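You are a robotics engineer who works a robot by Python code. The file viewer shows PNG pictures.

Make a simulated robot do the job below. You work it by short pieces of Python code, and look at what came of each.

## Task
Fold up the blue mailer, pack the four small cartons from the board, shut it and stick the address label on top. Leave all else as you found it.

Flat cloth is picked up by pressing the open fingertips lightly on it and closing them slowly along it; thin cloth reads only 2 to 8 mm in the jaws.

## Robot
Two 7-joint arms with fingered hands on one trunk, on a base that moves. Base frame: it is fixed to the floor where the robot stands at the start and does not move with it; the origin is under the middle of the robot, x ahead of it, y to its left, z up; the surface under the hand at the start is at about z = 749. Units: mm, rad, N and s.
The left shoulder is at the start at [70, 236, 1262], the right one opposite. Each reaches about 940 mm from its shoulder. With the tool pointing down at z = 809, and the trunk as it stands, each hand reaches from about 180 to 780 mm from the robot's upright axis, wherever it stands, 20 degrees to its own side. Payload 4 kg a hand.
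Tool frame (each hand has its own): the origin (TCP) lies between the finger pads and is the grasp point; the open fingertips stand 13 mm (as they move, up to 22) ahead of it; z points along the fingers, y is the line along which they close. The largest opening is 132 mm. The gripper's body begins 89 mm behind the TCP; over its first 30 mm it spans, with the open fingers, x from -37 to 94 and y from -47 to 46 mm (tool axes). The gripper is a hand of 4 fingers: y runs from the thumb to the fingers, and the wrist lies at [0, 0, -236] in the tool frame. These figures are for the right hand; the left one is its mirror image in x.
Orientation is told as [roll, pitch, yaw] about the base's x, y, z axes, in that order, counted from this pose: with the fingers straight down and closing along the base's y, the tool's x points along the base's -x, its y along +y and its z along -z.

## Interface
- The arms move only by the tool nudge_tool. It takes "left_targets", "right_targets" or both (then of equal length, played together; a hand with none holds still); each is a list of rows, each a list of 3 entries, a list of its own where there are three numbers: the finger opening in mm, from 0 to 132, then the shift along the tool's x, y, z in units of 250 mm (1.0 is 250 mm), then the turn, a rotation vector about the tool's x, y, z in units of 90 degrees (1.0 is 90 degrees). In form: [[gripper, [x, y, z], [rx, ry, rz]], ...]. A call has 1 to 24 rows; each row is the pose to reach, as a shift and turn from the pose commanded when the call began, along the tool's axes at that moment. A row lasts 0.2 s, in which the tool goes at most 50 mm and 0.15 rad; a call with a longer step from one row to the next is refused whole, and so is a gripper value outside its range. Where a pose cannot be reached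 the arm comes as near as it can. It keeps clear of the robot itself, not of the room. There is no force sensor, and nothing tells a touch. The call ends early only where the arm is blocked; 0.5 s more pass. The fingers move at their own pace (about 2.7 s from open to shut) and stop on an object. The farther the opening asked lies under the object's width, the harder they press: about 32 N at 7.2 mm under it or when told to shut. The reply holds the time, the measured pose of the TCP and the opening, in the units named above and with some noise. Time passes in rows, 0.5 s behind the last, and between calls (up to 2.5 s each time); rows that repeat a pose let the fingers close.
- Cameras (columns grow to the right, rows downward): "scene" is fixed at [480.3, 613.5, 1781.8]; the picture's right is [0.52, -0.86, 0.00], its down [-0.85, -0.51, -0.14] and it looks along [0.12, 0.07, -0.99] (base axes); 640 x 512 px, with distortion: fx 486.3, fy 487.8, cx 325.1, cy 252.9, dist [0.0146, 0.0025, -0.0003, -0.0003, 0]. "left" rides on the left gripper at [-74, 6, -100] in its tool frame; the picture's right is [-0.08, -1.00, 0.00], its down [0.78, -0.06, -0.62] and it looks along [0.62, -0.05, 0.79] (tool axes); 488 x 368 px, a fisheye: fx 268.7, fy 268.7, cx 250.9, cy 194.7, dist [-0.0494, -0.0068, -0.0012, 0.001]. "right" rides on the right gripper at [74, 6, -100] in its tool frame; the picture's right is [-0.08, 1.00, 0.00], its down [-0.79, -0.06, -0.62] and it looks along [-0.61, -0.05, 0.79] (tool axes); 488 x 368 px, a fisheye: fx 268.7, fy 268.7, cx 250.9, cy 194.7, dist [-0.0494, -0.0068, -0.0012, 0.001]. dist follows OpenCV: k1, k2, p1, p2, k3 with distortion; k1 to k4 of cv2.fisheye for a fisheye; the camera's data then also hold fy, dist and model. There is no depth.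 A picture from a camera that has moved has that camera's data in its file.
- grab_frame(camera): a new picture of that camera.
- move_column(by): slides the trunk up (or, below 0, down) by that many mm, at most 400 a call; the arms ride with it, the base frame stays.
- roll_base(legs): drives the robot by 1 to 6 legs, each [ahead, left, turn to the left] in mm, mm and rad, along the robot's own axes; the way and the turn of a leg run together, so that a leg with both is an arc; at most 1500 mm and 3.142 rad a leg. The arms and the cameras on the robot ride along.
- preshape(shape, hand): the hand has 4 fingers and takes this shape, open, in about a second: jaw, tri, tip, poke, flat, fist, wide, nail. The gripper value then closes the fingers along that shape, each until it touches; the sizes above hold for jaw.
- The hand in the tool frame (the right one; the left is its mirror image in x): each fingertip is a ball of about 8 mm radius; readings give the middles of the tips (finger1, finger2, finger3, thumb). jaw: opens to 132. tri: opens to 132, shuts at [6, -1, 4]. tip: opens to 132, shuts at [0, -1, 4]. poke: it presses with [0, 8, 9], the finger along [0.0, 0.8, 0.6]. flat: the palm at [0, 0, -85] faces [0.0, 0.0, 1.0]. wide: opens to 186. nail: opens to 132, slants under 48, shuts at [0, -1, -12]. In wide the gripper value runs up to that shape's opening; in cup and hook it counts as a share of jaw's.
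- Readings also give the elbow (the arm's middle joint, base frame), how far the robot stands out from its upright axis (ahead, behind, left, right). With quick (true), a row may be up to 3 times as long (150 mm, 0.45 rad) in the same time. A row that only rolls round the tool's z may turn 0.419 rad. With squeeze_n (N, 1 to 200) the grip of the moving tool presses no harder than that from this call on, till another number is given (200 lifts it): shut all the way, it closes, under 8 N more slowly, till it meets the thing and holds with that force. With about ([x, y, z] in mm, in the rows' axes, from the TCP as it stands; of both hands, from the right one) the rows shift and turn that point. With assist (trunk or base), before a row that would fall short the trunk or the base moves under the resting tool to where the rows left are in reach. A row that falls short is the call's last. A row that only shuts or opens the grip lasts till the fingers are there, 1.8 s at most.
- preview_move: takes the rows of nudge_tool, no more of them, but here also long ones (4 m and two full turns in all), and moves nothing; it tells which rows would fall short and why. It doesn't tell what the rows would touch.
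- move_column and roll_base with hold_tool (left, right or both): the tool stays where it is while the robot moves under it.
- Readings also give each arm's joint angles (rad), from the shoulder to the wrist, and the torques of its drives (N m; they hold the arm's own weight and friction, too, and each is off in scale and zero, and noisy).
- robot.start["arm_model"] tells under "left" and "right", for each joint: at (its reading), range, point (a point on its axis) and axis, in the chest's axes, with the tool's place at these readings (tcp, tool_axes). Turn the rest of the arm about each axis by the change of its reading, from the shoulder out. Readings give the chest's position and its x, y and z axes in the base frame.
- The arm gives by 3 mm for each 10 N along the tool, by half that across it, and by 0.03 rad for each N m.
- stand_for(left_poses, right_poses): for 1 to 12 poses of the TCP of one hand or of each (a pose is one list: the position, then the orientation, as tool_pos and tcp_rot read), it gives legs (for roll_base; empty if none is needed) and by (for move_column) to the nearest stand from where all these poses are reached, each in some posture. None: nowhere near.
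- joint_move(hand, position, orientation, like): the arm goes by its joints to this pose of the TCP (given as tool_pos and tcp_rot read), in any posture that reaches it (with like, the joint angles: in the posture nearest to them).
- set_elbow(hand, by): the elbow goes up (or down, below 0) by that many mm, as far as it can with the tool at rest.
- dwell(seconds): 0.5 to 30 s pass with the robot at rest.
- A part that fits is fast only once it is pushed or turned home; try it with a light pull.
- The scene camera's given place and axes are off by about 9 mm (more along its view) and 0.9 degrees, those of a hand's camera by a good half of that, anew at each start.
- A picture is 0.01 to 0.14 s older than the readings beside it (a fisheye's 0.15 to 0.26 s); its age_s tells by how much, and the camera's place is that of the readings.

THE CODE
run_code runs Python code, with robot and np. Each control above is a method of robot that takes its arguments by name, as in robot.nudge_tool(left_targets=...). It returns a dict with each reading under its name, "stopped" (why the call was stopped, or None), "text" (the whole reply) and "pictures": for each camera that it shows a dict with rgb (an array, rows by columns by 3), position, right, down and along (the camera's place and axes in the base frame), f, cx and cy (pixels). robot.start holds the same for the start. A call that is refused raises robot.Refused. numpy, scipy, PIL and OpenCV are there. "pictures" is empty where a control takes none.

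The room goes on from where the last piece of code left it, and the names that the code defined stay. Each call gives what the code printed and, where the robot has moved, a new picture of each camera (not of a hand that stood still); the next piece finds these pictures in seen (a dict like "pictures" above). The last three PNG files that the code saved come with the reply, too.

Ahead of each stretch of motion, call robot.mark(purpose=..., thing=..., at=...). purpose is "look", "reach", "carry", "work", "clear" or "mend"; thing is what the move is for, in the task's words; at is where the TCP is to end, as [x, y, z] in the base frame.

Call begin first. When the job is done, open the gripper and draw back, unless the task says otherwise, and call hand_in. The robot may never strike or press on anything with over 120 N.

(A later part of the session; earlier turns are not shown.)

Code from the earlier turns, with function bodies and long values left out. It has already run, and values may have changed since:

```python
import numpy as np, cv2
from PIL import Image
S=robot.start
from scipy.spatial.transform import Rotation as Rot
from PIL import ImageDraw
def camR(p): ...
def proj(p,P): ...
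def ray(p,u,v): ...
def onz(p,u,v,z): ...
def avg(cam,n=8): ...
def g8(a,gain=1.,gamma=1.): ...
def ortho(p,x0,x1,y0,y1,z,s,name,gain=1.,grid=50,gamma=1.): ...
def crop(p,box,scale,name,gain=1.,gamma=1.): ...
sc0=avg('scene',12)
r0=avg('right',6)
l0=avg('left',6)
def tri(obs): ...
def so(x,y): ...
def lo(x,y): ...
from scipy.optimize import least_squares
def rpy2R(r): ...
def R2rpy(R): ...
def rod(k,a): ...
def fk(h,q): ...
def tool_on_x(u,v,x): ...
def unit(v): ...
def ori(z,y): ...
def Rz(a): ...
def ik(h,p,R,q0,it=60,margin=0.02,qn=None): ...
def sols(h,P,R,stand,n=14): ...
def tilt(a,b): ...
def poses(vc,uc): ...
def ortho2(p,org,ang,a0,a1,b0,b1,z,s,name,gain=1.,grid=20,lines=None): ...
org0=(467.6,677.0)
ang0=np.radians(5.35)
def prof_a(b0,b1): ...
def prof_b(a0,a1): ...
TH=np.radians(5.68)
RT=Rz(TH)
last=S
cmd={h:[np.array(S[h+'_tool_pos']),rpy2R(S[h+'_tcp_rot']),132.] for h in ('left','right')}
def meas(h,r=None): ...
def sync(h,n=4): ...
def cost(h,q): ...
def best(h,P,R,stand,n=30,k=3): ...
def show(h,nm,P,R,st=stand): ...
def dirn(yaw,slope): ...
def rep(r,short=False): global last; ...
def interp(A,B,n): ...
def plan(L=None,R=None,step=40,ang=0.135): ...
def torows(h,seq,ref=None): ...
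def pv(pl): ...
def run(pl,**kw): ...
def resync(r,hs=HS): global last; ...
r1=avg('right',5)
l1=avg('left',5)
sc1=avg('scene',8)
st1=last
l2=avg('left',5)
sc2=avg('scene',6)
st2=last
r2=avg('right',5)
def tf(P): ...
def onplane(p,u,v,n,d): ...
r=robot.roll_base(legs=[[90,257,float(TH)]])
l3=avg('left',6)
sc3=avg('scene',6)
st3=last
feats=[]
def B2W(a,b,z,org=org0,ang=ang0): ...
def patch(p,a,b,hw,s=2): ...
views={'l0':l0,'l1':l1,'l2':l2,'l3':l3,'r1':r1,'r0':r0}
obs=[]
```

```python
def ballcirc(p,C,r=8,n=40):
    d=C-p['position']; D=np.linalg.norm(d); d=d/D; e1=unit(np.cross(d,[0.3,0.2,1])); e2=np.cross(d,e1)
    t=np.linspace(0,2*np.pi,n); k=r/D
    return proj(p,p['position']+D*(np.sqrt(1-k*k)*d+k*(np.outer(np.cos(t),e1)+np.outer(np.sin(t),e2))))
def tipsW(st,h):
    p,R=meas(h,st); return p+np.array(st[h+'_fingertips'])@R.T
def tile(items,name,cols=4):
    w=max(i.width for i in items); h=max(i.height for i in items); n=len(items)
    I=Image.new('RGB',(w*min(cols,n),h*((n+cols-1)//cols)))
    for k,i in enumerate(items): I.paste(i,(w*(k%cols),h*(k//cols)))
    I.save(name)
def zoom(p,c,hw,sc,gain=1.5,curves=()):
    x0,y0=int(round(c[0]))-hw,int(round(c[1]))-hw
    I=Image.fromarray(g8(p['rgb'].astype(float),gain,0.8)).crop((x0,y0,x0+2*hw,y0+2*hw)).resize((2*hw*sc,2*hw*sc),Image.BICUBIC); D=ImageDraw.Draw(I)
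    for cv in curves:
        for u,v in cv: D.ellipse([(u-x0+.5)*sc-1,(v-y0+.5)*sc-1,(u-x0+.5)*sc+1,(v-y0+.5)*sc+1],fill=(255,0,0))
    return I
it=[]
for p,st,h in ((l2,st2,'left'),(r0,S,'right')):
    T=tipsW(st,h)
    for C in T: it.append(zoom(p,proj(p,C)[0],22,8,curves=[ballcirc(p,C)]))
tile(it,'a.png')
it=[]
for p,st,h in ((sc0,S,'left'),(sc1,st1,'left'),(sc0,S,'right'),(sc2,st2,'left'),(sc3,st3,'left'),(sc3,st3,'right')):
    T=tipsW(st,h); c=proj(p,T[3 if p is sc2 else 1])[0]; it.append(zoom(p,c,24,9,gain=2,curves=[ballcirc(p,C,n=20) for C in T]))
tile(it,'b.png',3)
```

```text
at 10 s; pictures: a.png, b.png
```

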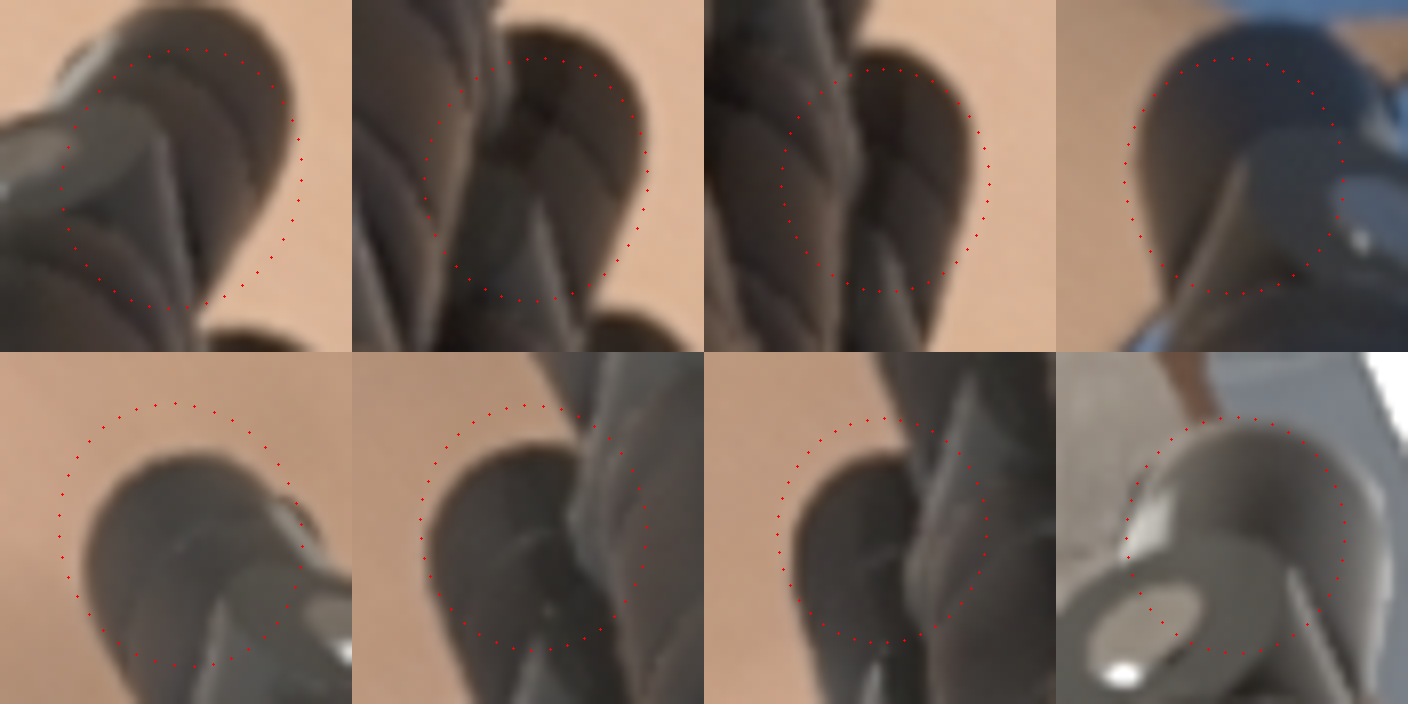

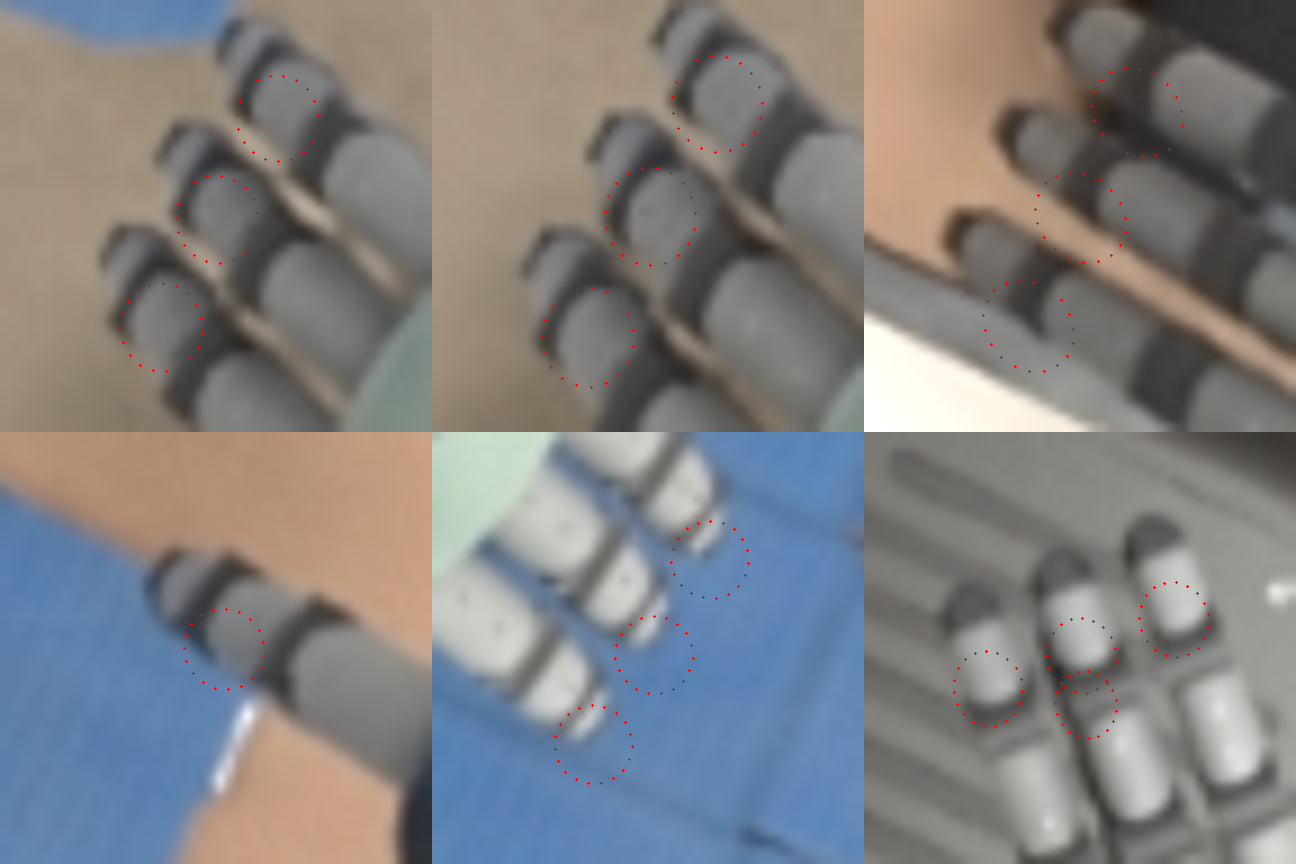

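```python
def corr(p,x):
    q=dict(p); Rc=camR(p).T  # columns: right, down, along
    q['position']=np.array(p['position'])+Rc@x[:3]; Rn=Rc@Rot.from_rotvec(x[3:6]).as_matrix()
    q['right'],q['down'],q['along']=Rn.T; return q
tipobs=[]
for p,st,h,cam,offs in ((l2,st2,'left','l',[(0.4,-5.7),(-0.3,-4.6),(-1.5,-3.4),(2.6,-4.8)]),(r0,S,'right','r',[(2.5,5.4),(0.6,4.2),(1.3,4.0),(2.5,1.0)])):
    for C,o in zip(tipsW(st,h),offs): tipobs.append((cam,p,C,proj(p,C)[0]+o,1.0))
for p,st,h,k,o in ((sc0,S,'left',1,(-2.6,-6.7)),(sc1,st1,'left',1,(-2.3,-6.4)),(sc0,S,'right',1,(-4.7,-7.6)),(sc2,st2,'left',3,(-4.4,-6.9)),(sc3,st3,'left',1,(-2.8,-5.8)),(sc3,st3,'right',1,(-1.3,-7.5))):
    C=tipsW(st,h)[k]; tipobs.append(('s',p,C,proj(p,C)[0]+o,0.7))
fuv=[proj(sc0,B2W(a,b,751))[0] for a,b in feats]
def unpack(x): return {'s':x[0:6]*[1,1,1,.001,.001,.001],'l':x[6:12]*[1,1,1,.001,.001,.001],'r':x[12:18]*[1,1,1,.001,.001,.001]},751.5+x[18]
def resid(x):
    K,z=unpack(x); s=corr(sc0,K['s']); res=[]
    for nm,k,uv in obs:
        P=onz(s,*fuv[k],z)
        if nm=='l3': P=P+[x[19],x[20],0]
        res+=list((proj(corr(views[nm],K[nm[0]]),P)[0]-uv)/0.8)
    for cam,p,C,uv,sg in tipobs: res+=list((proj(corr(p,K[cam]),C)[0]-uv)/sg)
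    res+=list(x[0:6]/[6,6,9,10,10,10])+list(x[6:12]/[3,3,3,6,6,6])+list(x[12:18]/[3,3,3,6,6,6])+[x[18]/3,x[19]/2,x[20]/2]
    return np.array(res)
sol=least_squares(resid,np.zeros(21),loss='soft_l1'); print(sol.x.round(1)); rr=resid(sol.x); print(np.sqrt((rr**2).mean()),rr.round(1))
KC,ZB=unpack(sol.x)
def cal(p,cam): return corr(p,KC[cam[0]])
s=cal(sc0,'s')
Pw=np.array([onz(s,*uv,ZB) for uv in fuv])[:,:2]; F=np.array(feats,float)
def fit_sim(F,Pw):
    Fc=F-F.mean(0); Pc=Pw-Pw.mean(0); zf=Fc[:,0]+1j*Fc[:,1]; zp=Pc[:,0]+1j*Pc[:,1]; k=(zf.conj()@zp)/(zf.conj()@zf)
    o=Pw.mean(0)[0]+1j*Pw.mean(0)[1]-k*(F.mean(0)[0]+1j*F.mean(0)[1]); return abs(k),np.angle(k),np.array([o.real,o.imag])
k,a,o=fit_sim(F,Pw); print('scale',k,'ang',np.degrees(a),'org',o,'z',ZB)
for b in (300,-300,-600):
    print(onz(s,*proj(sc0,B2W(-87+b*-0.0058,b,749))[0],749).round(1))
```

```text
[ 9.5  1.4 -8.4 -6.6 -4.6  9.8 -1.1  2.2  2.1 -1.4  4.2  0.9 -3.  -1.6
 -0.8  1.7 10.7 -2.7  3.1 -0.3  0.7]
0.6828613284011837 [ 1.6  0.7 -0.1  1.  -0.8 -0.3 -0.9  0.2  1.  -0.2  1.1 -0.6  0.6 -0.4
  0.3  0.   0.3  0.1 -0.4  0.7 -0.5 -0.9  0.2  0.1 -0.6 -0.1  0.1  0.1
 -0.1  0.9  0.2 -0.2  0.5 -0.   0.2 -0.1  1.   0.  -0.4 -0.2 -0.3  0.1
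 -0.9  0.2 -0.3 -0.2  0.4 -0.5 -0.2 -0.   0.3 -0.2 -0.4  0.  -0.5 -0.
 -0.1  0.2  0.3  0.2  0.   0.1  0.9  0.1 -0.   0.1 -0.  -0.   0.3  0.9
 -0.1 -0.2  0.2 -0.2 -0.4  0.4  0.8 -0.6  0.5  0.  -1.4  0.  -0.9 -0.2
  0.3 -0.6 -0.4  0.2 -0.7 -0.5  0.6 -0.1 -0.5 -0.7 -0.   2.   1.4  0.6
  0.2 -0.5  1.8 -1.1  2.1  1.6  0.1  1.9  0.6  1.3  1.6  0.2 -0.9 -0.7
 -0.5  1.  -0.4  0.7  0.7 -0.2  0.7  0.1 -1.  -0.5 -0.3  0.3  1.8 -0.5
  1.  -0.1  0.3]
scale 1.0040242985536951 ang 4.817802253938542 org [461.63408012 669.83442697] z 754.5748422834789
[346.9 964.3 749. ]
[401.5 361.4 749. ]
[428.8  60.6 749. ]
at 10 s; pictures: none, as the robot has not moved
```

```python
TH=np.radians(5.18); RT=Rz(TH)
class Box:
    def __init__(s,x,y,ang,z=751.5): s.o=np.array([x,y,z],float); s.ang=ang; s.R=Rz(ang)
    def p(s,a,b=None,z=None): return s.o+s.R@np.array(a if b is None else [a,b,z],float)
    def inv(s,P): return (np.array(P)-s.o)@s.R
    def ori(s,z,y): return s.R@ori(z,y)
bx=Box(461.0,669.8,np.radians(4.82))
DN=[0,0,-1]
RLd=bx.ori(DN,[0,-1,0])
robot.mark(purpose='reach',thing='blue mailer',at=bx.p(114,0,12).round().tolist())
pl=plan(L=[(bx.p(114,0,32),RLd,132),(bx.p(114,0,12),RLd,132)],step=[35,8]); r=run(pl)
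print(r['left_fingertips'],r['left_joint torques'],st3['left_joint torques'])
```

```text
t 11.4 stopped None
  >> left joints allow a turn about the tool's z of: [3.665, -6.283]
  left pos [576.1 679.1 764.9] err [ 1.5 -0.3  1.4] rot err [ 0.007 -0.    -0.004] w 132.0 elbow [ 335.  744. 1210.] q [ 1.02  0.76 -1.52  1.14 -1.09 -0.22  0.29]
  right pos [288.2 339.2 640.2] err [-0.4 -0.2  0.1] rot err [-0.002  0.001  0.   ] w 131.8 elbow [ 167.   10. 1004.] q [ 0.03  0.15 -2.    0.73  1.12  0.11  0.9 ]
[[-22.5, 74.3, 5.1], [-0.1, 74.8, 4.9], [22.9, 73.8, 5.1], [-0.3, -75.6, 3.1]] [21.87, 4.14, 7.32, 1.93, 0.37, 0.04, -0.05] [23.81, 3.48, 9.33, 1.86, -0.05, -0.03, 0.0]
at 11 s; pictures: scene, left
```

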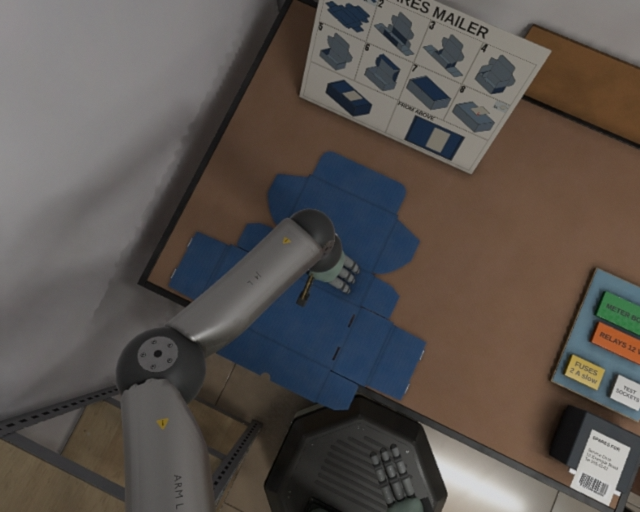

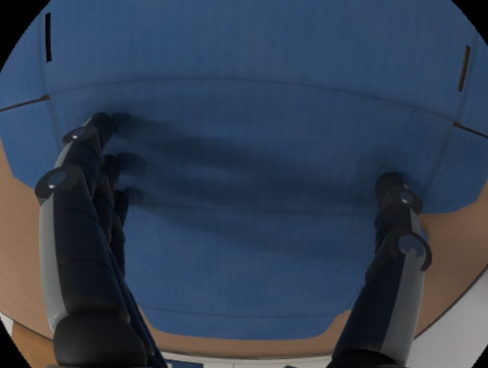

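```python
bx.o[2]=749.3
cwT=np.array([481.5,385,749.3]); bw=Box(*(RT@cwT)[:2],TH,749.3)
pA=bx.p(114,0,10.7); pB=bw.p(114,0,10.7); RB=bw.ori(DN,[0,-1,0])
robot.mark(purpose='carry',thing='blue mailer',at=pB.round().tolist())
pl=plan(L=[(pA,RLd,132),(pA+(pB-pA)*0.165,RLd,132)],step=[2,14]); r=run(pl)
print(r['left_fingertips'],r['left_joint torques'])
```

```text
t 12.8 stopped None
  >> left joints allow a turn about the tool's z of: [3.84, -6.283]
  left pos [574.6 640.6 762.9] err [2.7 1.2 2.9] rot err [-0.006 -0.004 -0.003] w 131.9 elbow [ 338.  732. 1205.] q [ 1.    0.73 -1.5   1.19 -1.11 -0.26  0.36]
  right pos [288.1 339.3 640.1] err [-0.5 -0.1  0. ] rot err [0. 0. 0.] w 131.8 elbow [ 170.   11. 1003.] q [ 0.03  0.15 -2.    0.72  1.11  0.11  0.9 ]
[[-22.5, 74.3, 5.1], [-0.1, 74.8, 4.9], [22.9, 73.8, 5.1], [0.5, -76.8, 3.1]] [17.38, 1.62, 5.61, 3.1, 0.28, 0.65, -0.02]
at 13 s; pictures: scene, left
```

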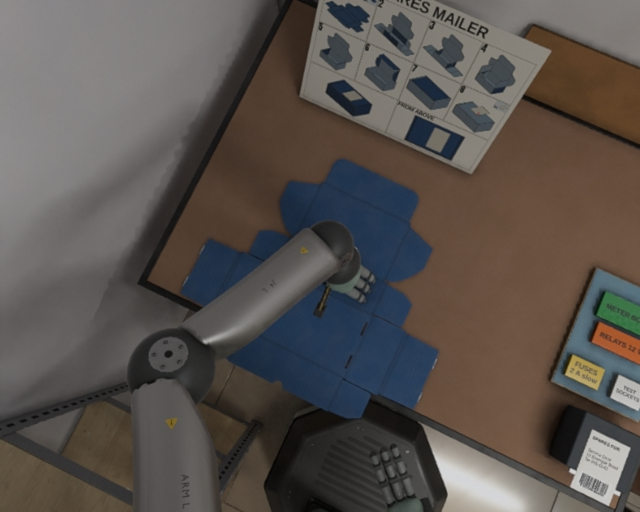

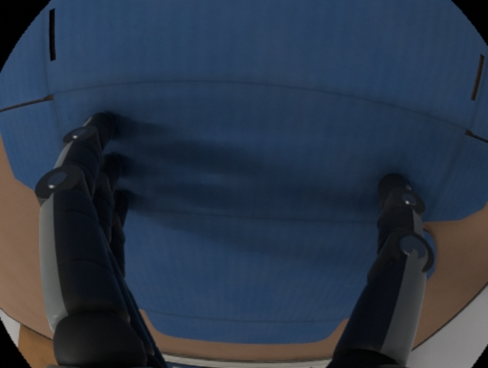

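```python
A_=71.1;H_=74.5;LID=139.3;TK=70.;BS=118.2;BE=114.8;BWG=106.6
def hinge(pt,axis,deg):
    R=rod(unit(axis),np.radians(deg)); T=np.eye(4); T[:3,:3]=R; T[:3,3]=np.array(pt)-R@np.array(pt); return T
ZM=1.3
def panels(g):
    G=lambda k:g.get(k,0.); P={}; I=np.eye(4)
    def add(n,T,pts): P[n]=(np.c_[np.array(pts,float),np.full(len(pts),ZM),np.ones(len(pts))]@T.T)[:,:3]
    add('base',I,[(-A_,-BS),(-A_,BS),(A_,BS),(A_,-BS)])
    Tf=hinge([-A_,0,ZM],[0,1,0],G('f')); add('f',Tf,[(-A_,-BE),(-A_,BE),(-A_-H_,BE),(-A_-H_,11),(-A_-H_+10,5),(-A_-H_+10,-5),(-A_-H_,-11),(-A_-H_,-BE)])
    Tb=hinge([A_,0,ZM],[0,-1,0],G('b')); add('b',Tb,[(A_,-BE),(A_,BE),(A_+H_,BE),(A_+H_,-BE)])
    a1=A_+H_; a2=a1+LID
    Tl=Tb@hinge([a1,0,ZM],[0,-1,0],G('l')); add('l',Tl,[(a1,-BWG),(a1,BWG),(a2,BWG),(a2,-BWG)])
    Tt=Tl@hinge([a2,0,ZM],[0,-1,0],G('t')); add('t',Tt,[(a2,-102),(a2,102),(a2+50,102),(a2+64,96),(a2+TK,82),(a2+TK,-82),(a2+64,-96),(a2+50,-102)])
    for s,n in ((1,'L'),(-1,'R')):
        m=lambda pts:[(a,b*s) for a,b in pts]
        add('ef'+n,Tf@hinge([0,s*BE,ZM],[s,0,0],G('ef'+n)),m([(-74,BE),(-75,182),(-128,182),(-141,159),(-145,BE)]))
        add('eb'+n,Tb@hinge([0,s*BE,ZM],[s,0,0],G('eb'+n)),m([(74,BE),(75,182),(128,182),(141,159),(145,BE)]))
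        add('w'+n,Tl@hinge([0,s*BWG,ZM],[s,0,0],G('w'+n)),m([(149,BWG),(154,123),(165,139),(183,156),(209,172),(255,172),(278,BWG)]))
        To=hinge([0,s*BS,ZM],[s,0,0],G('o'+n)); add('o'+n,To,m([(-72.5,BS),(72.5,BS),(72.5,192.5),(-72.5,192.5)]))
        Ts=To@hinge([0,s*192.5,ZM],[s,0,0],G('s'+n)); add('s'+n,Ts,m([(-69,192.5),(69,192.5),(69,199.3),(-69,199.3)]))
        Ti=Ts@hinge([0,s*199.3,ZM],[s,0,0],G('i'+n)); add('i'+n,Ti,m([(-68.5,199.3),(68.5,199.3),(66,271.6),(49,271.6),(49,275),(27,275),(27,271.6),(-27,271.6),(-27,275),(-49,275),(-49,271.6),(-66,271.6)]))
        for k,c in enumerate((37.6,-37.6)): add('slot%d'%k+n,I,m([(c-14.5,109.4),(c+14.5,109.4),(c+14.5,113.4),(c-14.5,113.4)]))
    return P
def dens(poly,d=4):
    out=[]
    for i in range(len(poly)):
        a,b=poly[i],poly[(i+1)%len(poly)]; n=max(1,int(np.linalg.norm(b-a)/d)); out+=list(a+(b-a)*np.arange(n)[:,None]/n)
    return np.array(out)
def overlay(p,B,g,name,box=None,sc=3,gain=1.5,extra=(),d=5,only=None,gamma=0.8):
    box=box or (0,0,p['rgb'].shape[1],p['rgb'].shape[0])
    I=Image.fromarray(g8(p['rgb'].astype(float),gain,gamma)).crop(box); I=I.resize((int(I.width*sc),int(I.height*sc)),Image.BICUBIC); D=ImageDraw.Draw(I)
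    def dots(P,col):
        P=np.atleast_2d(P); P=P[((P-p['position'])@p['along'])>1]
        if len(P):
            for u,v in proj(p,P): x,y=(u-box[0]+.5)*sc,(v-box[1]+.5)*sc; D.ellipse([x-.8,y-.8,x+.8,y+.8],fill=col)
    if g is not None:
        for n,poly in panels(g).items():
            if only is None or n in only: dots(B.o+dens(poly,d)@B.R.T,(255,255,0))
    for P in extra: dots(P,(255,0,0))
    if name: I.save(name)
    return I
def look(cam,n=5): return cal(avg(cam,n),cam)
s0c=cal(sc0,'s')
def fitflat(p,B,use=None,srch=14,thr=0.75,verbose=True):
    F=[];Q=[]
    def pt(p,B,a,b,hw):
        im,_,_=ortho2(p,B.o,B.ang,a-hw,a+hw,b-hw,b+hw,752,2,None); L=np.log(np.maximum(im,1)+5)
        f=np.dstack([L[...,2]-L[...,0],2*L[...,2]]).astype(np.float32); return cv2.GaussianBlur(f,(0,0),2.0)-cv2.GaussianBlur(f,(0,0),9)
    for a,b in (use or feats):
        m=cv2.matchTemplate(pt(p,B,a,b,17+srch),pt(s0c,bx0,a,b,17),cv2.TM_CCOEFF_NORMED); _,mx,_,loc=cv2.minMaxLoc(m)
        if mx>thr: F.append((a,b)); Q.append(B.p(a-(loc[1]-2*srch)/2,b-(loc[0]-2*srch)/2,0)[:2])
    F=np.array(F,float);Q=np.array(Q)
    f=lambda x:((F@Rz(x[2])[:2,:2].T+x[:2])-Q).ravel()
    so=least_squares(f,[*B.o[:2],B.ang],loss='cauchy',f_scale=1.0); N=Box(*so.x,B.o[2])
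    if verbose: print('fit',len(F),'pts; table frame',(RT.T@N.o).round(1),'ang',round(np.degrees(N.ang),2),'med res',np.median(np.abs(f(so.x))).round(2))
    return N
bx0=Box(461.0,669.8,np.radians(4.82),749.3)
s=look('scene'); B=fitflat(s,Box(460.5,634,bx0.ang,749.3))
print('hand in blank frame',B.inv(meas('left')[0]).round(1))
overlay(s,B,{},'a.png',box=(150,130,470,450),sc=4)
```

```text
fit 25 pts; table frame [516.1 594.6 749.3] ang 4.61 med res 0.18
hand in blank frame [114.1  -7.4  13.6]
at 13 s; pictures: a.png
```

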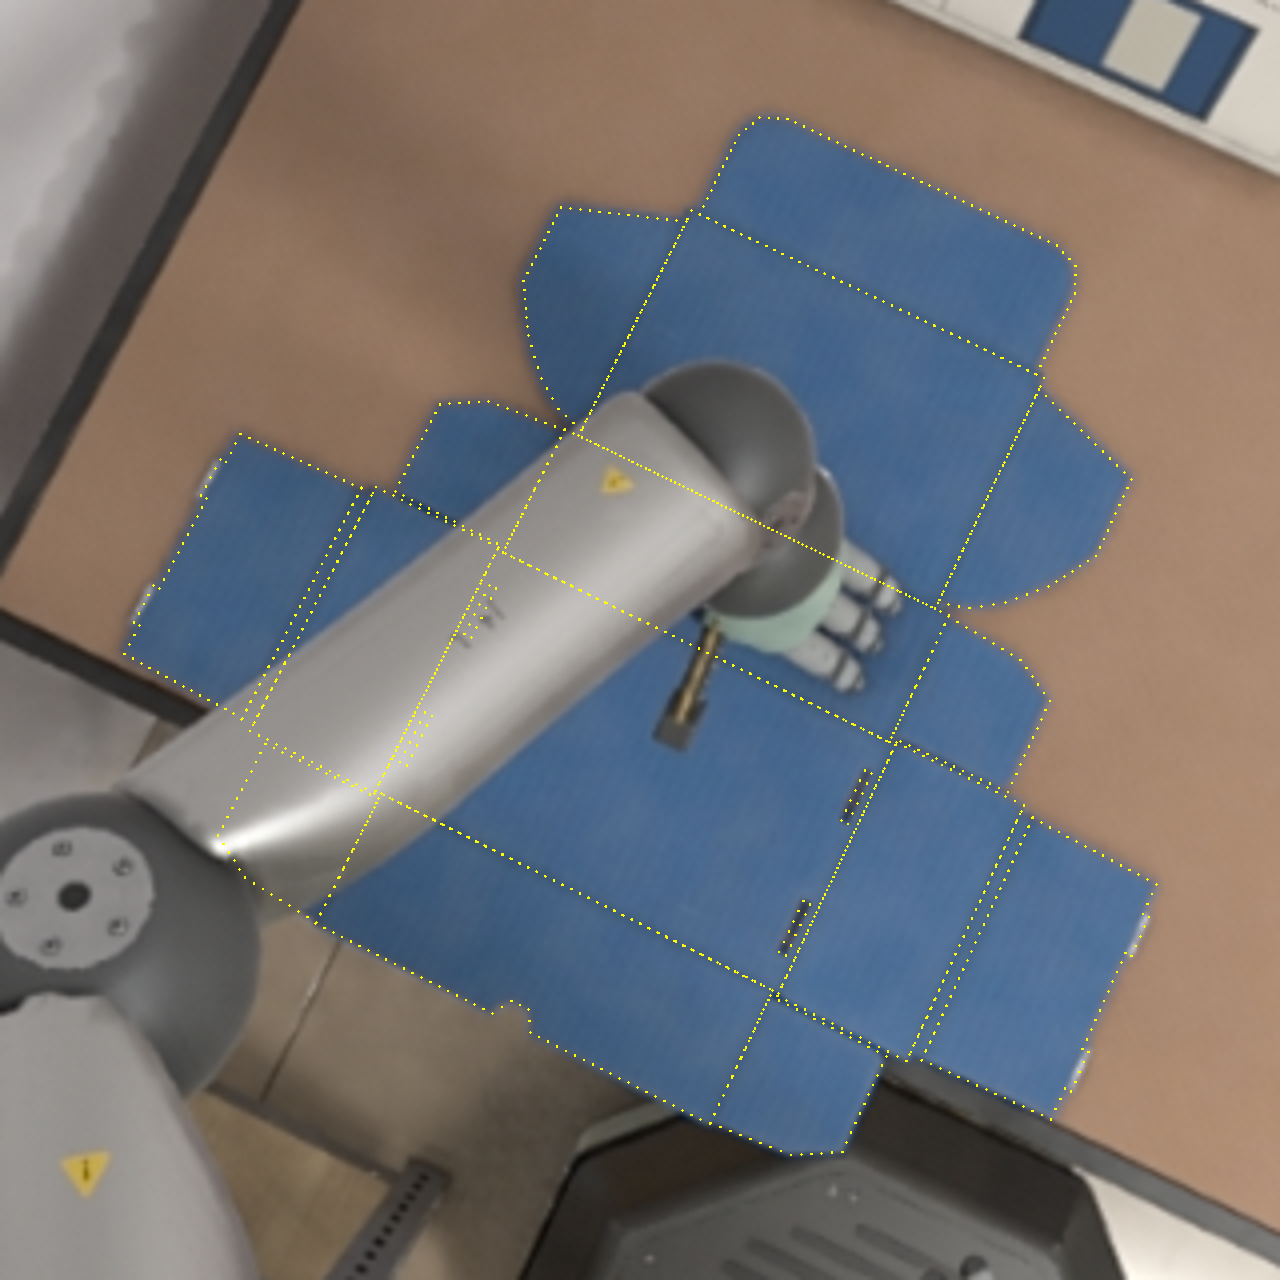

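```python
pA=cmd['left'][0].copy(); pA[2]=759.0
pB=bw.p(113,-8,9.7); RB=Rz(np.radians(0.5))@RLd
pl=plan(L=[(pA,RLd,132),(pA+(pB-pA)*0.5,RB,132)],step=[2,16]); r=run(pl)
print(r['left_fingertips'],r['left_joint torques'])
s=look('scene'); hp=meas('left')[0]; g=hp-B.R@[114,-12,0]
B=fitflat(s,Box(g[0],g[1],B.ang,749.3))
print('hand in blank frame',B.inv(hp).round(1))
```

```text
t 14.8 stopped None
  >> left joints allow a turn about the tool's z of: [4.014, -2.793]
  left pos [567.7 536.2 762.7] err [2.7 1.9 3.7] rot err [-0.001 -0.002  0.001] w 132.0 elbow [ 358.  697. 1188.] q [ 0.99  0.6  -1.51  1.3  -1.16 -0.38  0.6 ]
  right pos [288.1 339.  640.2] err [-0.5 -0.4  0.1] rot err [0. 0. 0.] w 131.8 elbow [ 171.   13. 1007.] q [ 0.03  0.15 -2.    0.72  1.11  0.11  0.9 ]
[[-22.5, 74.3, 5.1], [-0.1, 74.8, 4.9], [22.9, 73.8, 5.1], [-0.4, -76.6, 3.6]] [17.14, 0.06, 5.56, 3.3, 0.74, 0.97, -0.04]
fit 23 pts; table frame [499.5 490.7 749.3] ang 5.16 med res 0.29
hand in blank frame [114.3  -7.9  13.4]
at 15 s; pictures: scene, left
```

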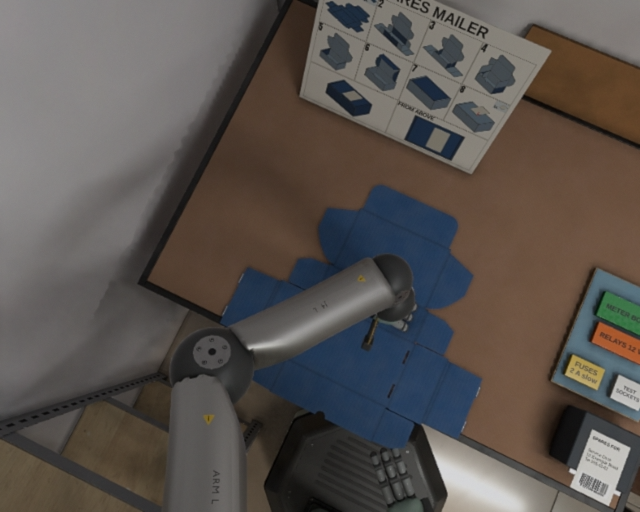

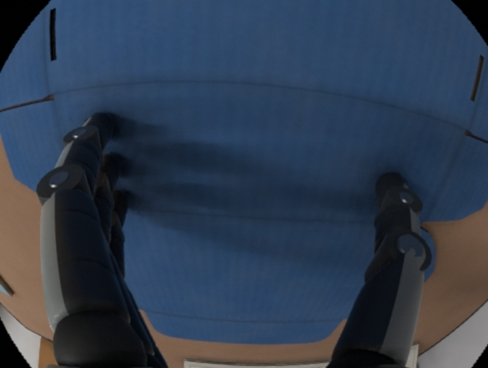

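```python
pB=bw.p(114.3,-7.9,9.7)-[2.7,1.9,0]
pl=plan(L=[(pB,RB,132)],step=18); r=run(pl)
s=look('scene'); hp=meas('left')[0]
B=fitflat(s,bw)
print('hand in blank frame',B.inv(hp).round(1))
rr_=look('right')
edge=np.array([RT@[432.5,u,749.3] for u in range(0,800,6)])
overlay(s,B,{},'a.png',box=(230,180,570,512),sc=4,extra=[edge])
overlay(rr_,B,{},'b.png',sc=3,extra=[edge],gain=2)
```

```text
t 16.4 stopped None
  >> left joints allow a turn about the tool's z of: [4.363, -2.443]
  left pos [559.4 427.7 763.3] err [2.8 0.2 4.3] rot err [-0.001 -0.002  0.001] w 132.0 elbow [ 385.  635. 1169.] q [ 0.97  0.4  -1.5   1.3  -1.23 -0.48  0.78]
  right pos [289.3 338.9 639.9] err [ 0.7 -0.5 -0.2] rot err [0. 0. 0.] w 131.8 elbow [ 171.   13. 1007.] q [ 0.03  0.15 -2.    0.72  1.11  0.11  0.9 ]
fit 18 pts; table frame [481.2 386.2 749.3] ang 4.99 med res 0.23
hand in blank frame [114.6 -10.3  14. ]
at 16 s; pictures: scene, left, a.png, b.png
```

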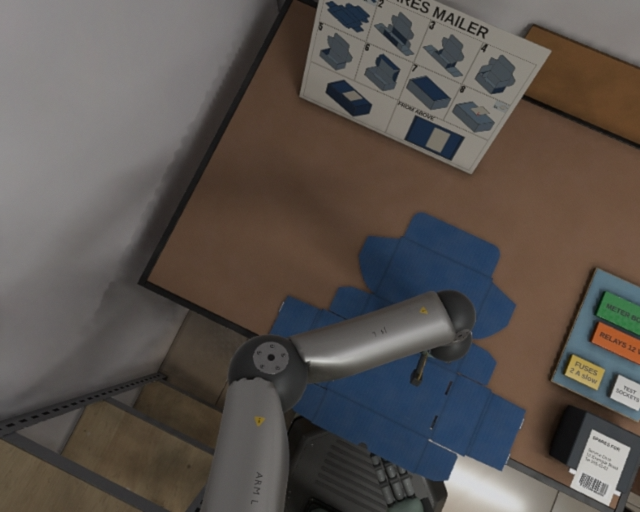

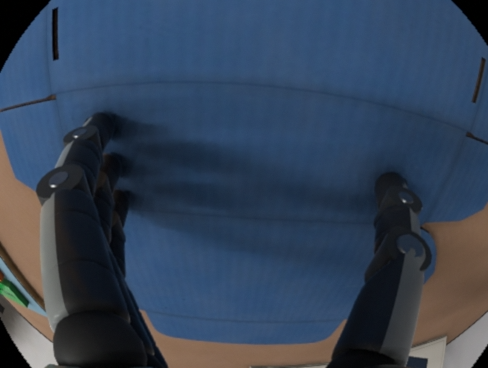

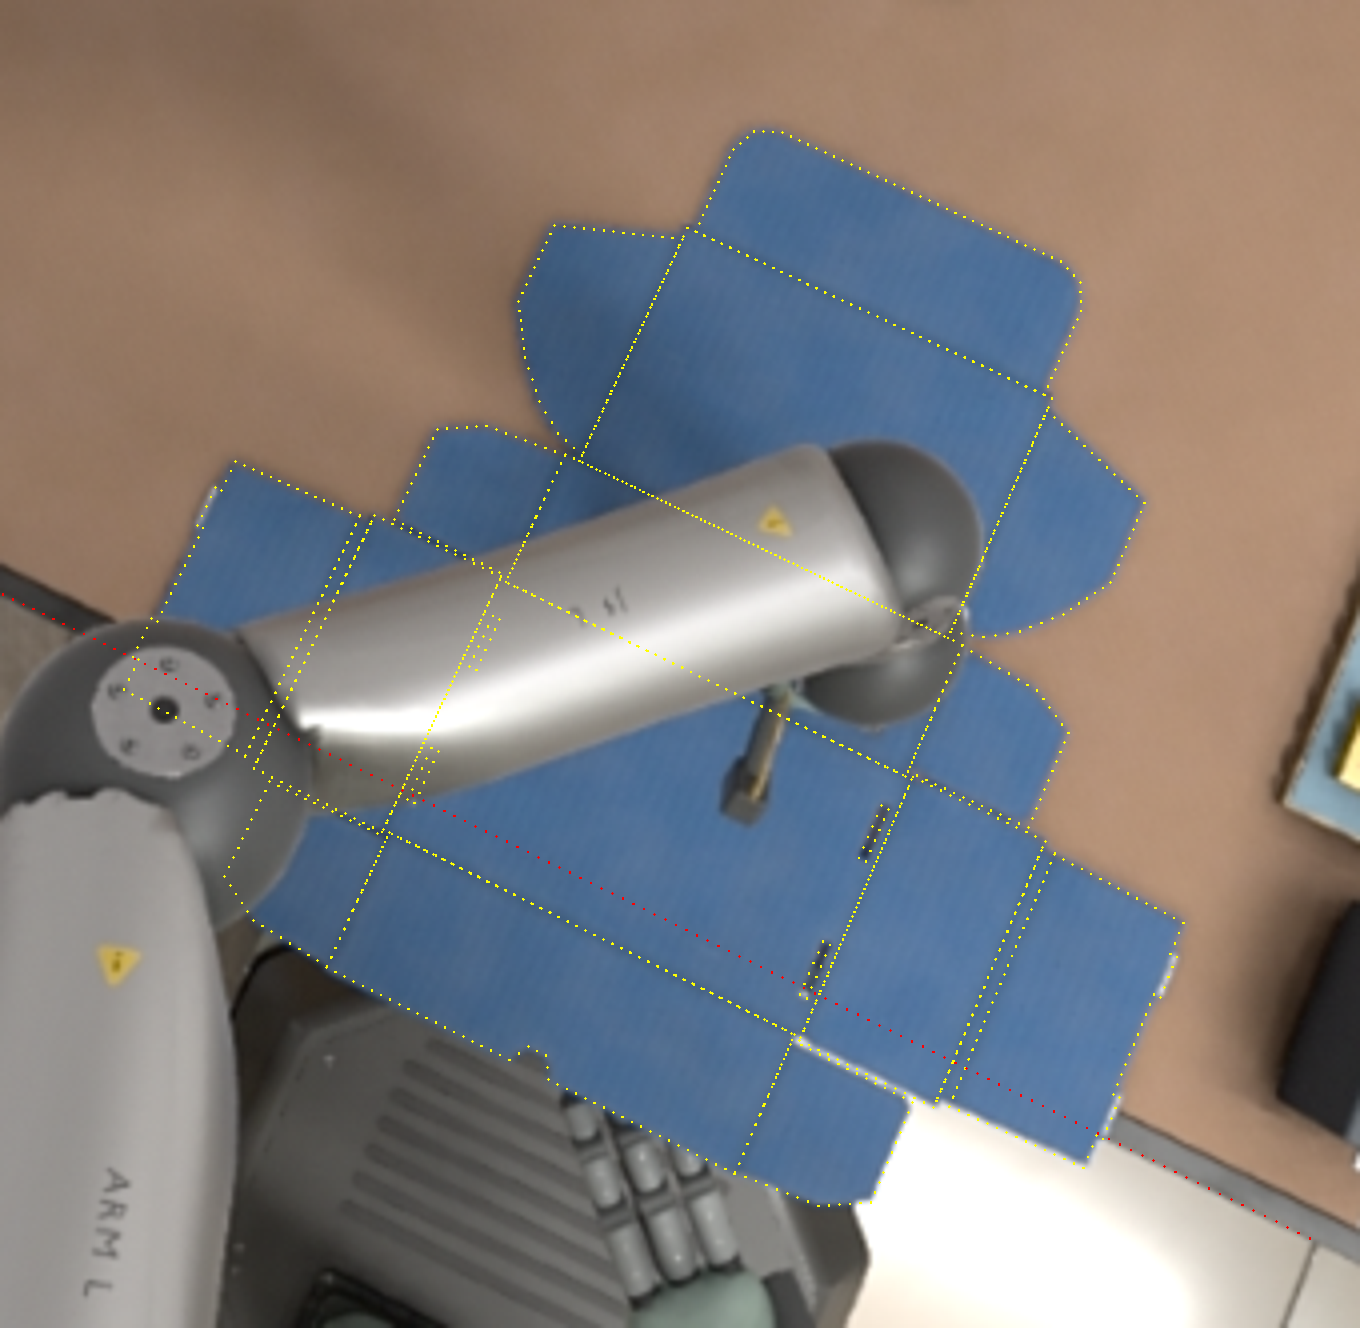

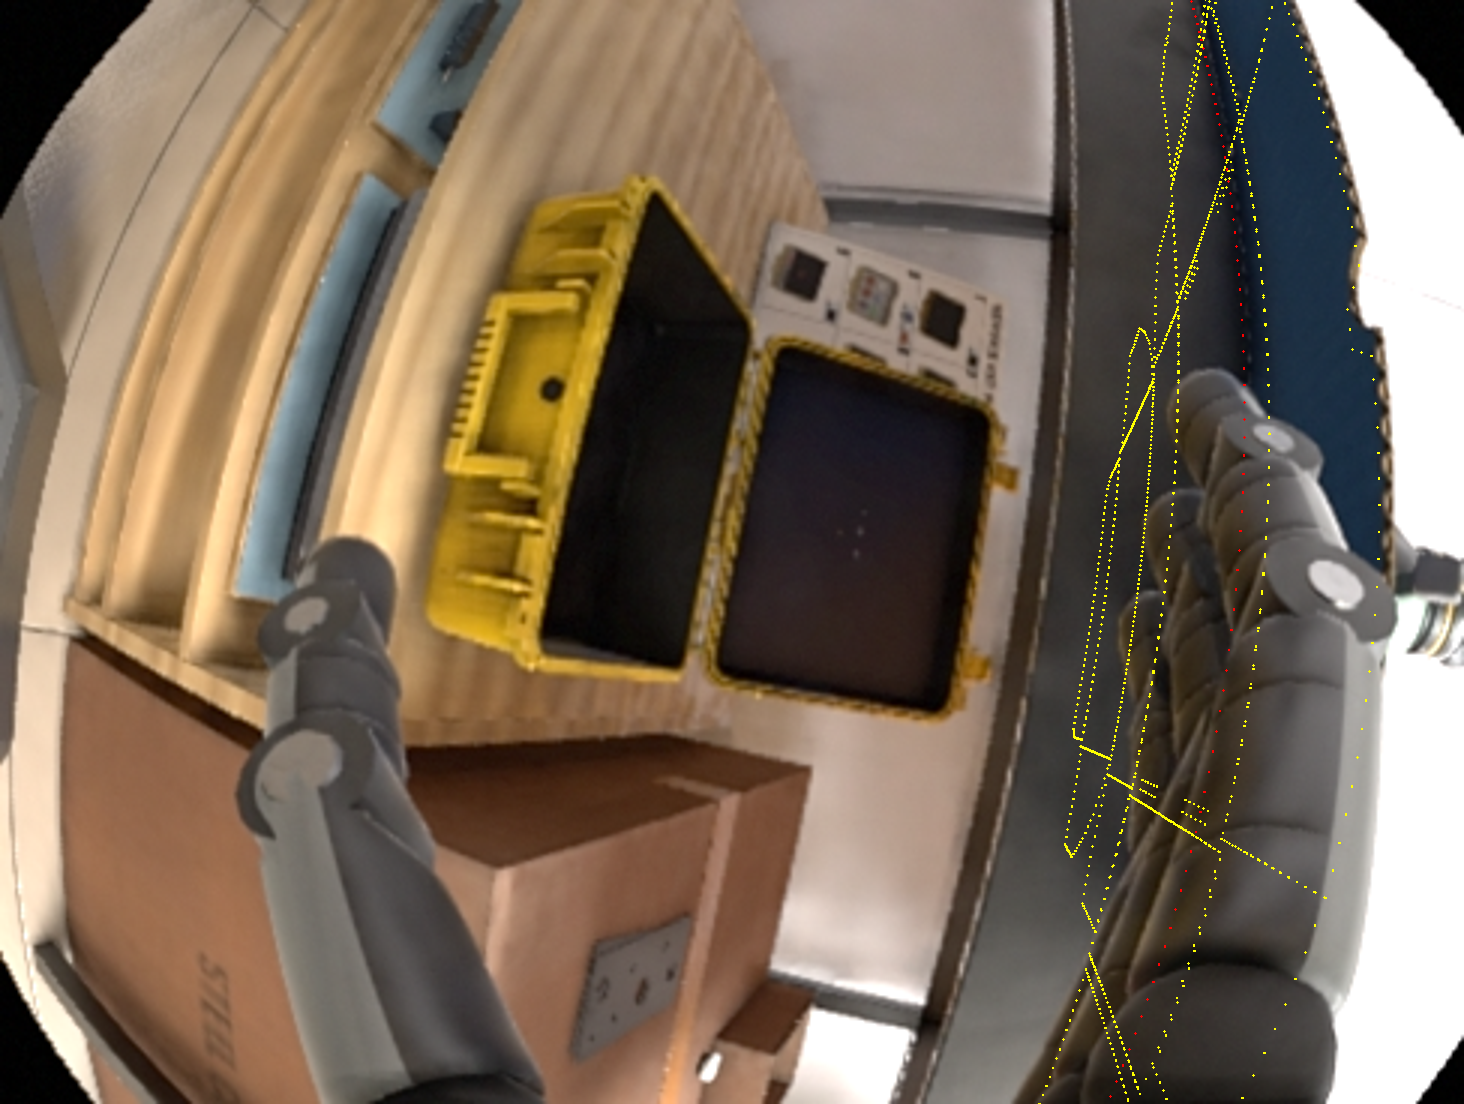

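```python
def finger_pts(ty,tz=5.,ky=32.):
    # planar finger: knuckle, PIP, DIP, tip (y,z); distal slant from +13 deg (open) to -8 deg (shut)
    sl=np.radians(np.interp(ty,[8,74,105],[-10,13,30])); T=np.array([ty,tz]); Dp=T-29.5*np.array([np.sin(sl),np.cos(sl)]); K=np.array([ky,-89.])
    d=Dp-K; L=min(np.linalg.norm(d),75.4); al=np.arccos(np.clip((44**2+L*L-31.5**2)/(2*44*L),-1,1)); a0=np.arctan2(d[0],d[1])+al
    return np.array([K,K+44*np.array([np.sin(a0),np.cos(a0)]),Dp,T])
def handS(h,w):
    sx=1 if h=='right' else -1; out=[]
    def chain(nm,x,F,sg):
        rs=[11,10.5,9.5,8]
        for j in range(3):
            for t in np.linspace(0,1,5)[:-1]:
                y,z=F[j]+(F[j+1]-F[j])*t; out.append((nm,x*sx,sg*y,z,rs[j]+(rs[j+1]-rs[j])*t))
        out.append((nm+'tip',x*sx,sg*F[3][0],F[3][1],8))
    for k,x in enumerate((23,0,-23)): chain('f%d'%(k+1),x,finger_pts(w/2+8),1)
    chain('th',0,finger_pts(w/2+10,4),-1)
    for x in (-22,0,22):
        for y in (-31,-10,10,31):
            for z in (-102,-122): out.append(('palm',x*sx,y,z,16))
    for z,r in ((-150,32),(-180,32),(-205,40),(-236,50),(-275,50),(-315,55)): out.append(('wrist',0,0,z,r))
    out+=[('cam',76*sx,6,-103,19),('cam',58*sx,6,-114,9),('cam',44*sx,6,-122,9)]
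    return [o[0] for o in out],np.array([o[1:4] for o in out],float),np.array([o[4] for o in out],float)
def handW(h,pose):
    n,C,r=handS(h,pose[2]); return n,pose[0]+C@pose[1].T,r
def polydist(poly,Q):
    n=unit(np.cross(poly[1]-poly[0],poly[2]-poly[0])); e1=unit(poly[1]-poly[0]); e2=np.cross(n,e1)
    P2=np.c_[(poly-poly[0])@e1,(poly-poly[0])@e2].astype(np.float32); q=Q-poly[0]
    d=np.array([max(0,-cv2.pointPolygonTest(P2,(float(x),float(y)),True)) for x,y in zip(q@e1,q@e2)])
    return np.hypot(d,q@n)
def clear(h,pose,B,g,lim=12,T=None,table=True):
    n,C,r=handW(h,pose); Q=B.inv(C); res={}
    for pn,poly in panels(g).items():
        if pn.startswith('slot'): continue
        if T is not None: poly=poly@T[:3,:3].T+T[:3,3]
        d=polydist(poly,Q)-r-1.3
        for i in np.where(d<lim)[0]: k=(n[i],pn); res[k]=min(res.get(k,99),d[i])
    if table:
        Ct=C@RT; d=np.hypot(np.maximum(0,432.5-Ct[:,0]),np.maximum(0,Ct[:,2]-749.3))-r
        for i in np.where(d<lim)[0]: k=(n[i],'table'); res[k]=min(res.get(k,99),d[i])
    return ' '.join('%s/%s:%.0f'%(k[0],k[1],v) for k,v in sorted(res.items(),key=lambda t:t[1])[:7])
def handdist(pl_,pr_):
    n1,C1,r1_=handW('left',pl_); n2,C2,r2_=handW('right',pr_); d=np.linalg.norm(C1[:,None]-C2[None],axis=2)-r1_[:,None]-r2_[None]
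    i,j=np.unravel_index(d.argmin(),d.shape); return n1[i],n2[j],round(d.min())
def at(h,pt_tool,P,R,w): return (np.array(P)-R@np.array(pt_tool,float),R,w)
F3R=[-23,74,5]
def lift1(th,off=9.3,rad=168,b=-25,phi=None):
    t=np.radians(th); R=B.ori(dirn(45,10+0.42*max(th,0) if phi is None else phi),[0,0,1])
    c=np.array([A_,b,ZM])+rad*np.array([-np.cos(t),0,np.sin(t)])+off*np.array([-np.sin(t),0,-np.cos(t)])
    return at('right',F3R,B.p(c),R,132)
path=[lift1(th) for th in [-3,0,4,9,15,21,27,33,39,45,50,54,57]]
for th,ps in zip([-3,0,4,9,15,21,27,33,39,45,50,54,57],path):
    T=hinge([A_,0,ZM],[0,1,0],max(th,0))
    print(th,clear('right',ps,B,{'b':max(th,0)},T=T),'|',handdist(cmd['left'],ps))
print(clear('left',cmd['left'],B,{'b':57},T=T,lim=25))
pl=plan(R=path,step=[25]+[20]*12); pv(pl)
```

```text
-3 f1tip/f:9 f2tip/f:9 f3tip/f:9 f1/f:9 f2/f:9 f3/f:9 | ('cam', 'f3tip', 158)
0 f1tip/f:0 f2tip/f:0 f3tip/f:0 f1/f:0 f2/f:0 f3/f:0 | ('cam', 'f3tip', 153)
4 f3tip/f:-0 f3/f:0 f2tip/f:1 f2/f:1 f1tip/f:2 f1/f:2 | ('cam', 'f3tip', 145)
9 f3tip/f:0 f3/f:0 f2tip/f:3 f2/f:3 f1tip/f:5 f1/f:5 | ('cam', 'f3tip', 136)
15 f3tip/f:-0 f3/f:1 f2tip/f:4 f2/f:5 f1tip/f:8 f1/f:9 | ('cam', 'f3tip', 124)
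21 f3tip/f:-0 f3/f:1 f2tip/f:6 f2/f:7 f1tip/f:12 | ('cam', 'f3tip', 112)
27 f3tip/f:-0 f3/f:1 f2tip/f:7 f2/f:8 | ('cam', 'f3tip', 100)
33 f3tip/f:-0 f3/f:1 f2tip/f:9 f2/f:10 | ('cam', 'f3tip', 87)
39 f3tip/f:-0 f3/f:1 f2tip/f:10 f2/f:12 | ('cam', 'f3tip', 75)
45 f3tip/f:-0 f3/f:2 f2tip/f:11 | ('cam', 'f3tip', 63)
50 f3tip/f:0 f3/f:2 | ('cam', 'f3tip', 54)
54 f3tip/f:-0 f3/f:2 | ('cam', 'f3tip', 47)
57 f3tip/f:0 f3/f:2 | ('cam', 'f3tip', 42)
f1tip/b:-6 f2tip/b:-6 f3tip/b:-6 thtip/b:-5 f1tip/table:-3 f2tip/table:-3 f3tip/table:-3
15 rows; every row is in reach
right fingertips at the last pose, as now bent (base frame): [[383.0, 431.0, 887.0], [401.0, 417.0, 887.0], [419.0, 402.0, 887.0], [347.0, 352.0, 764.0]]
at 16 s; pictures: scene
```

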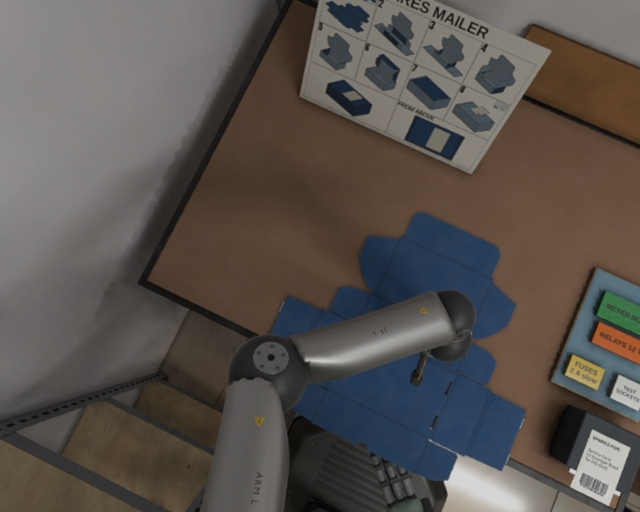

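```python
robot.mark(purpose='work',thing='blue mailer (back crease)',at=path[-1][0].round().tolist())
r=run(pl); print(r['right_fingertips'],r['right_joint torques'],r['left_joint torques'])
def views3(B,g,T=None,sbox=(230,180,570,512),cams=('scene','left','right'),n=4):
    out={}
    for cam,nm in zip(cams,('a.png','b.png','c.png')):
        p=look(cam,n); out[cam]=p
        if T is None: overlay(p,B,g,nm,box=sbox if cam=='scene' else None,sc=3.5 if cam=='scene' else 2.6,gain=1.6)
        else: overlay(p,B,None,nm,box=sbox if cam=='scene' else None,sc=3.5 if cam=='scene' else 2.6,gain=1.6,extra=[B.o+(dens(v,5)@T[:3,:3].T+T[:3,3])@B.R.T for v in panels(g).values()])
    return out
V=views3(B,{'b':57},T=hinge([A_,0,ZM],[0,1,0],57))
```

```text
t 21.4 stopped None
  >> right joints allow a turn about the tool's z of: [3.142, -3.665]
  left pos [558.8 427.9 763.5] err [2.2 0.4 4.5] rot err [-0.001 -0.002  0.001] w 131.3 elbow [ 385.  635. 1169.] q [ 0.97  0.4  -1.5   1.3  -1.23 -0.48  0.78]
  right pos [371.7 380.5 829. ] err [ 0.1 -0.2  1.2] rot err [0.001 0.003 0.003] w 131.9 elbow [  92.  -85. 1034.] q [-0.32  0.4  -1.03  1.96  0.32 -0.46 -0.05]
[[23.4, 74.1, 5.2], [0.3, 74.9, 4.7], [-23.1, 76.2, 4.7], [-0.1, -75.9, 3.6]] [0.08, -1.81, -0.91, 10.95, 0.37, 1.27, 0.33] [17.7, -0.4, 4.9, 2.93, 0.4, 0.69, -0.11]
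at 21 s; pictures: scene, right, a.png, b.png, c.png
```

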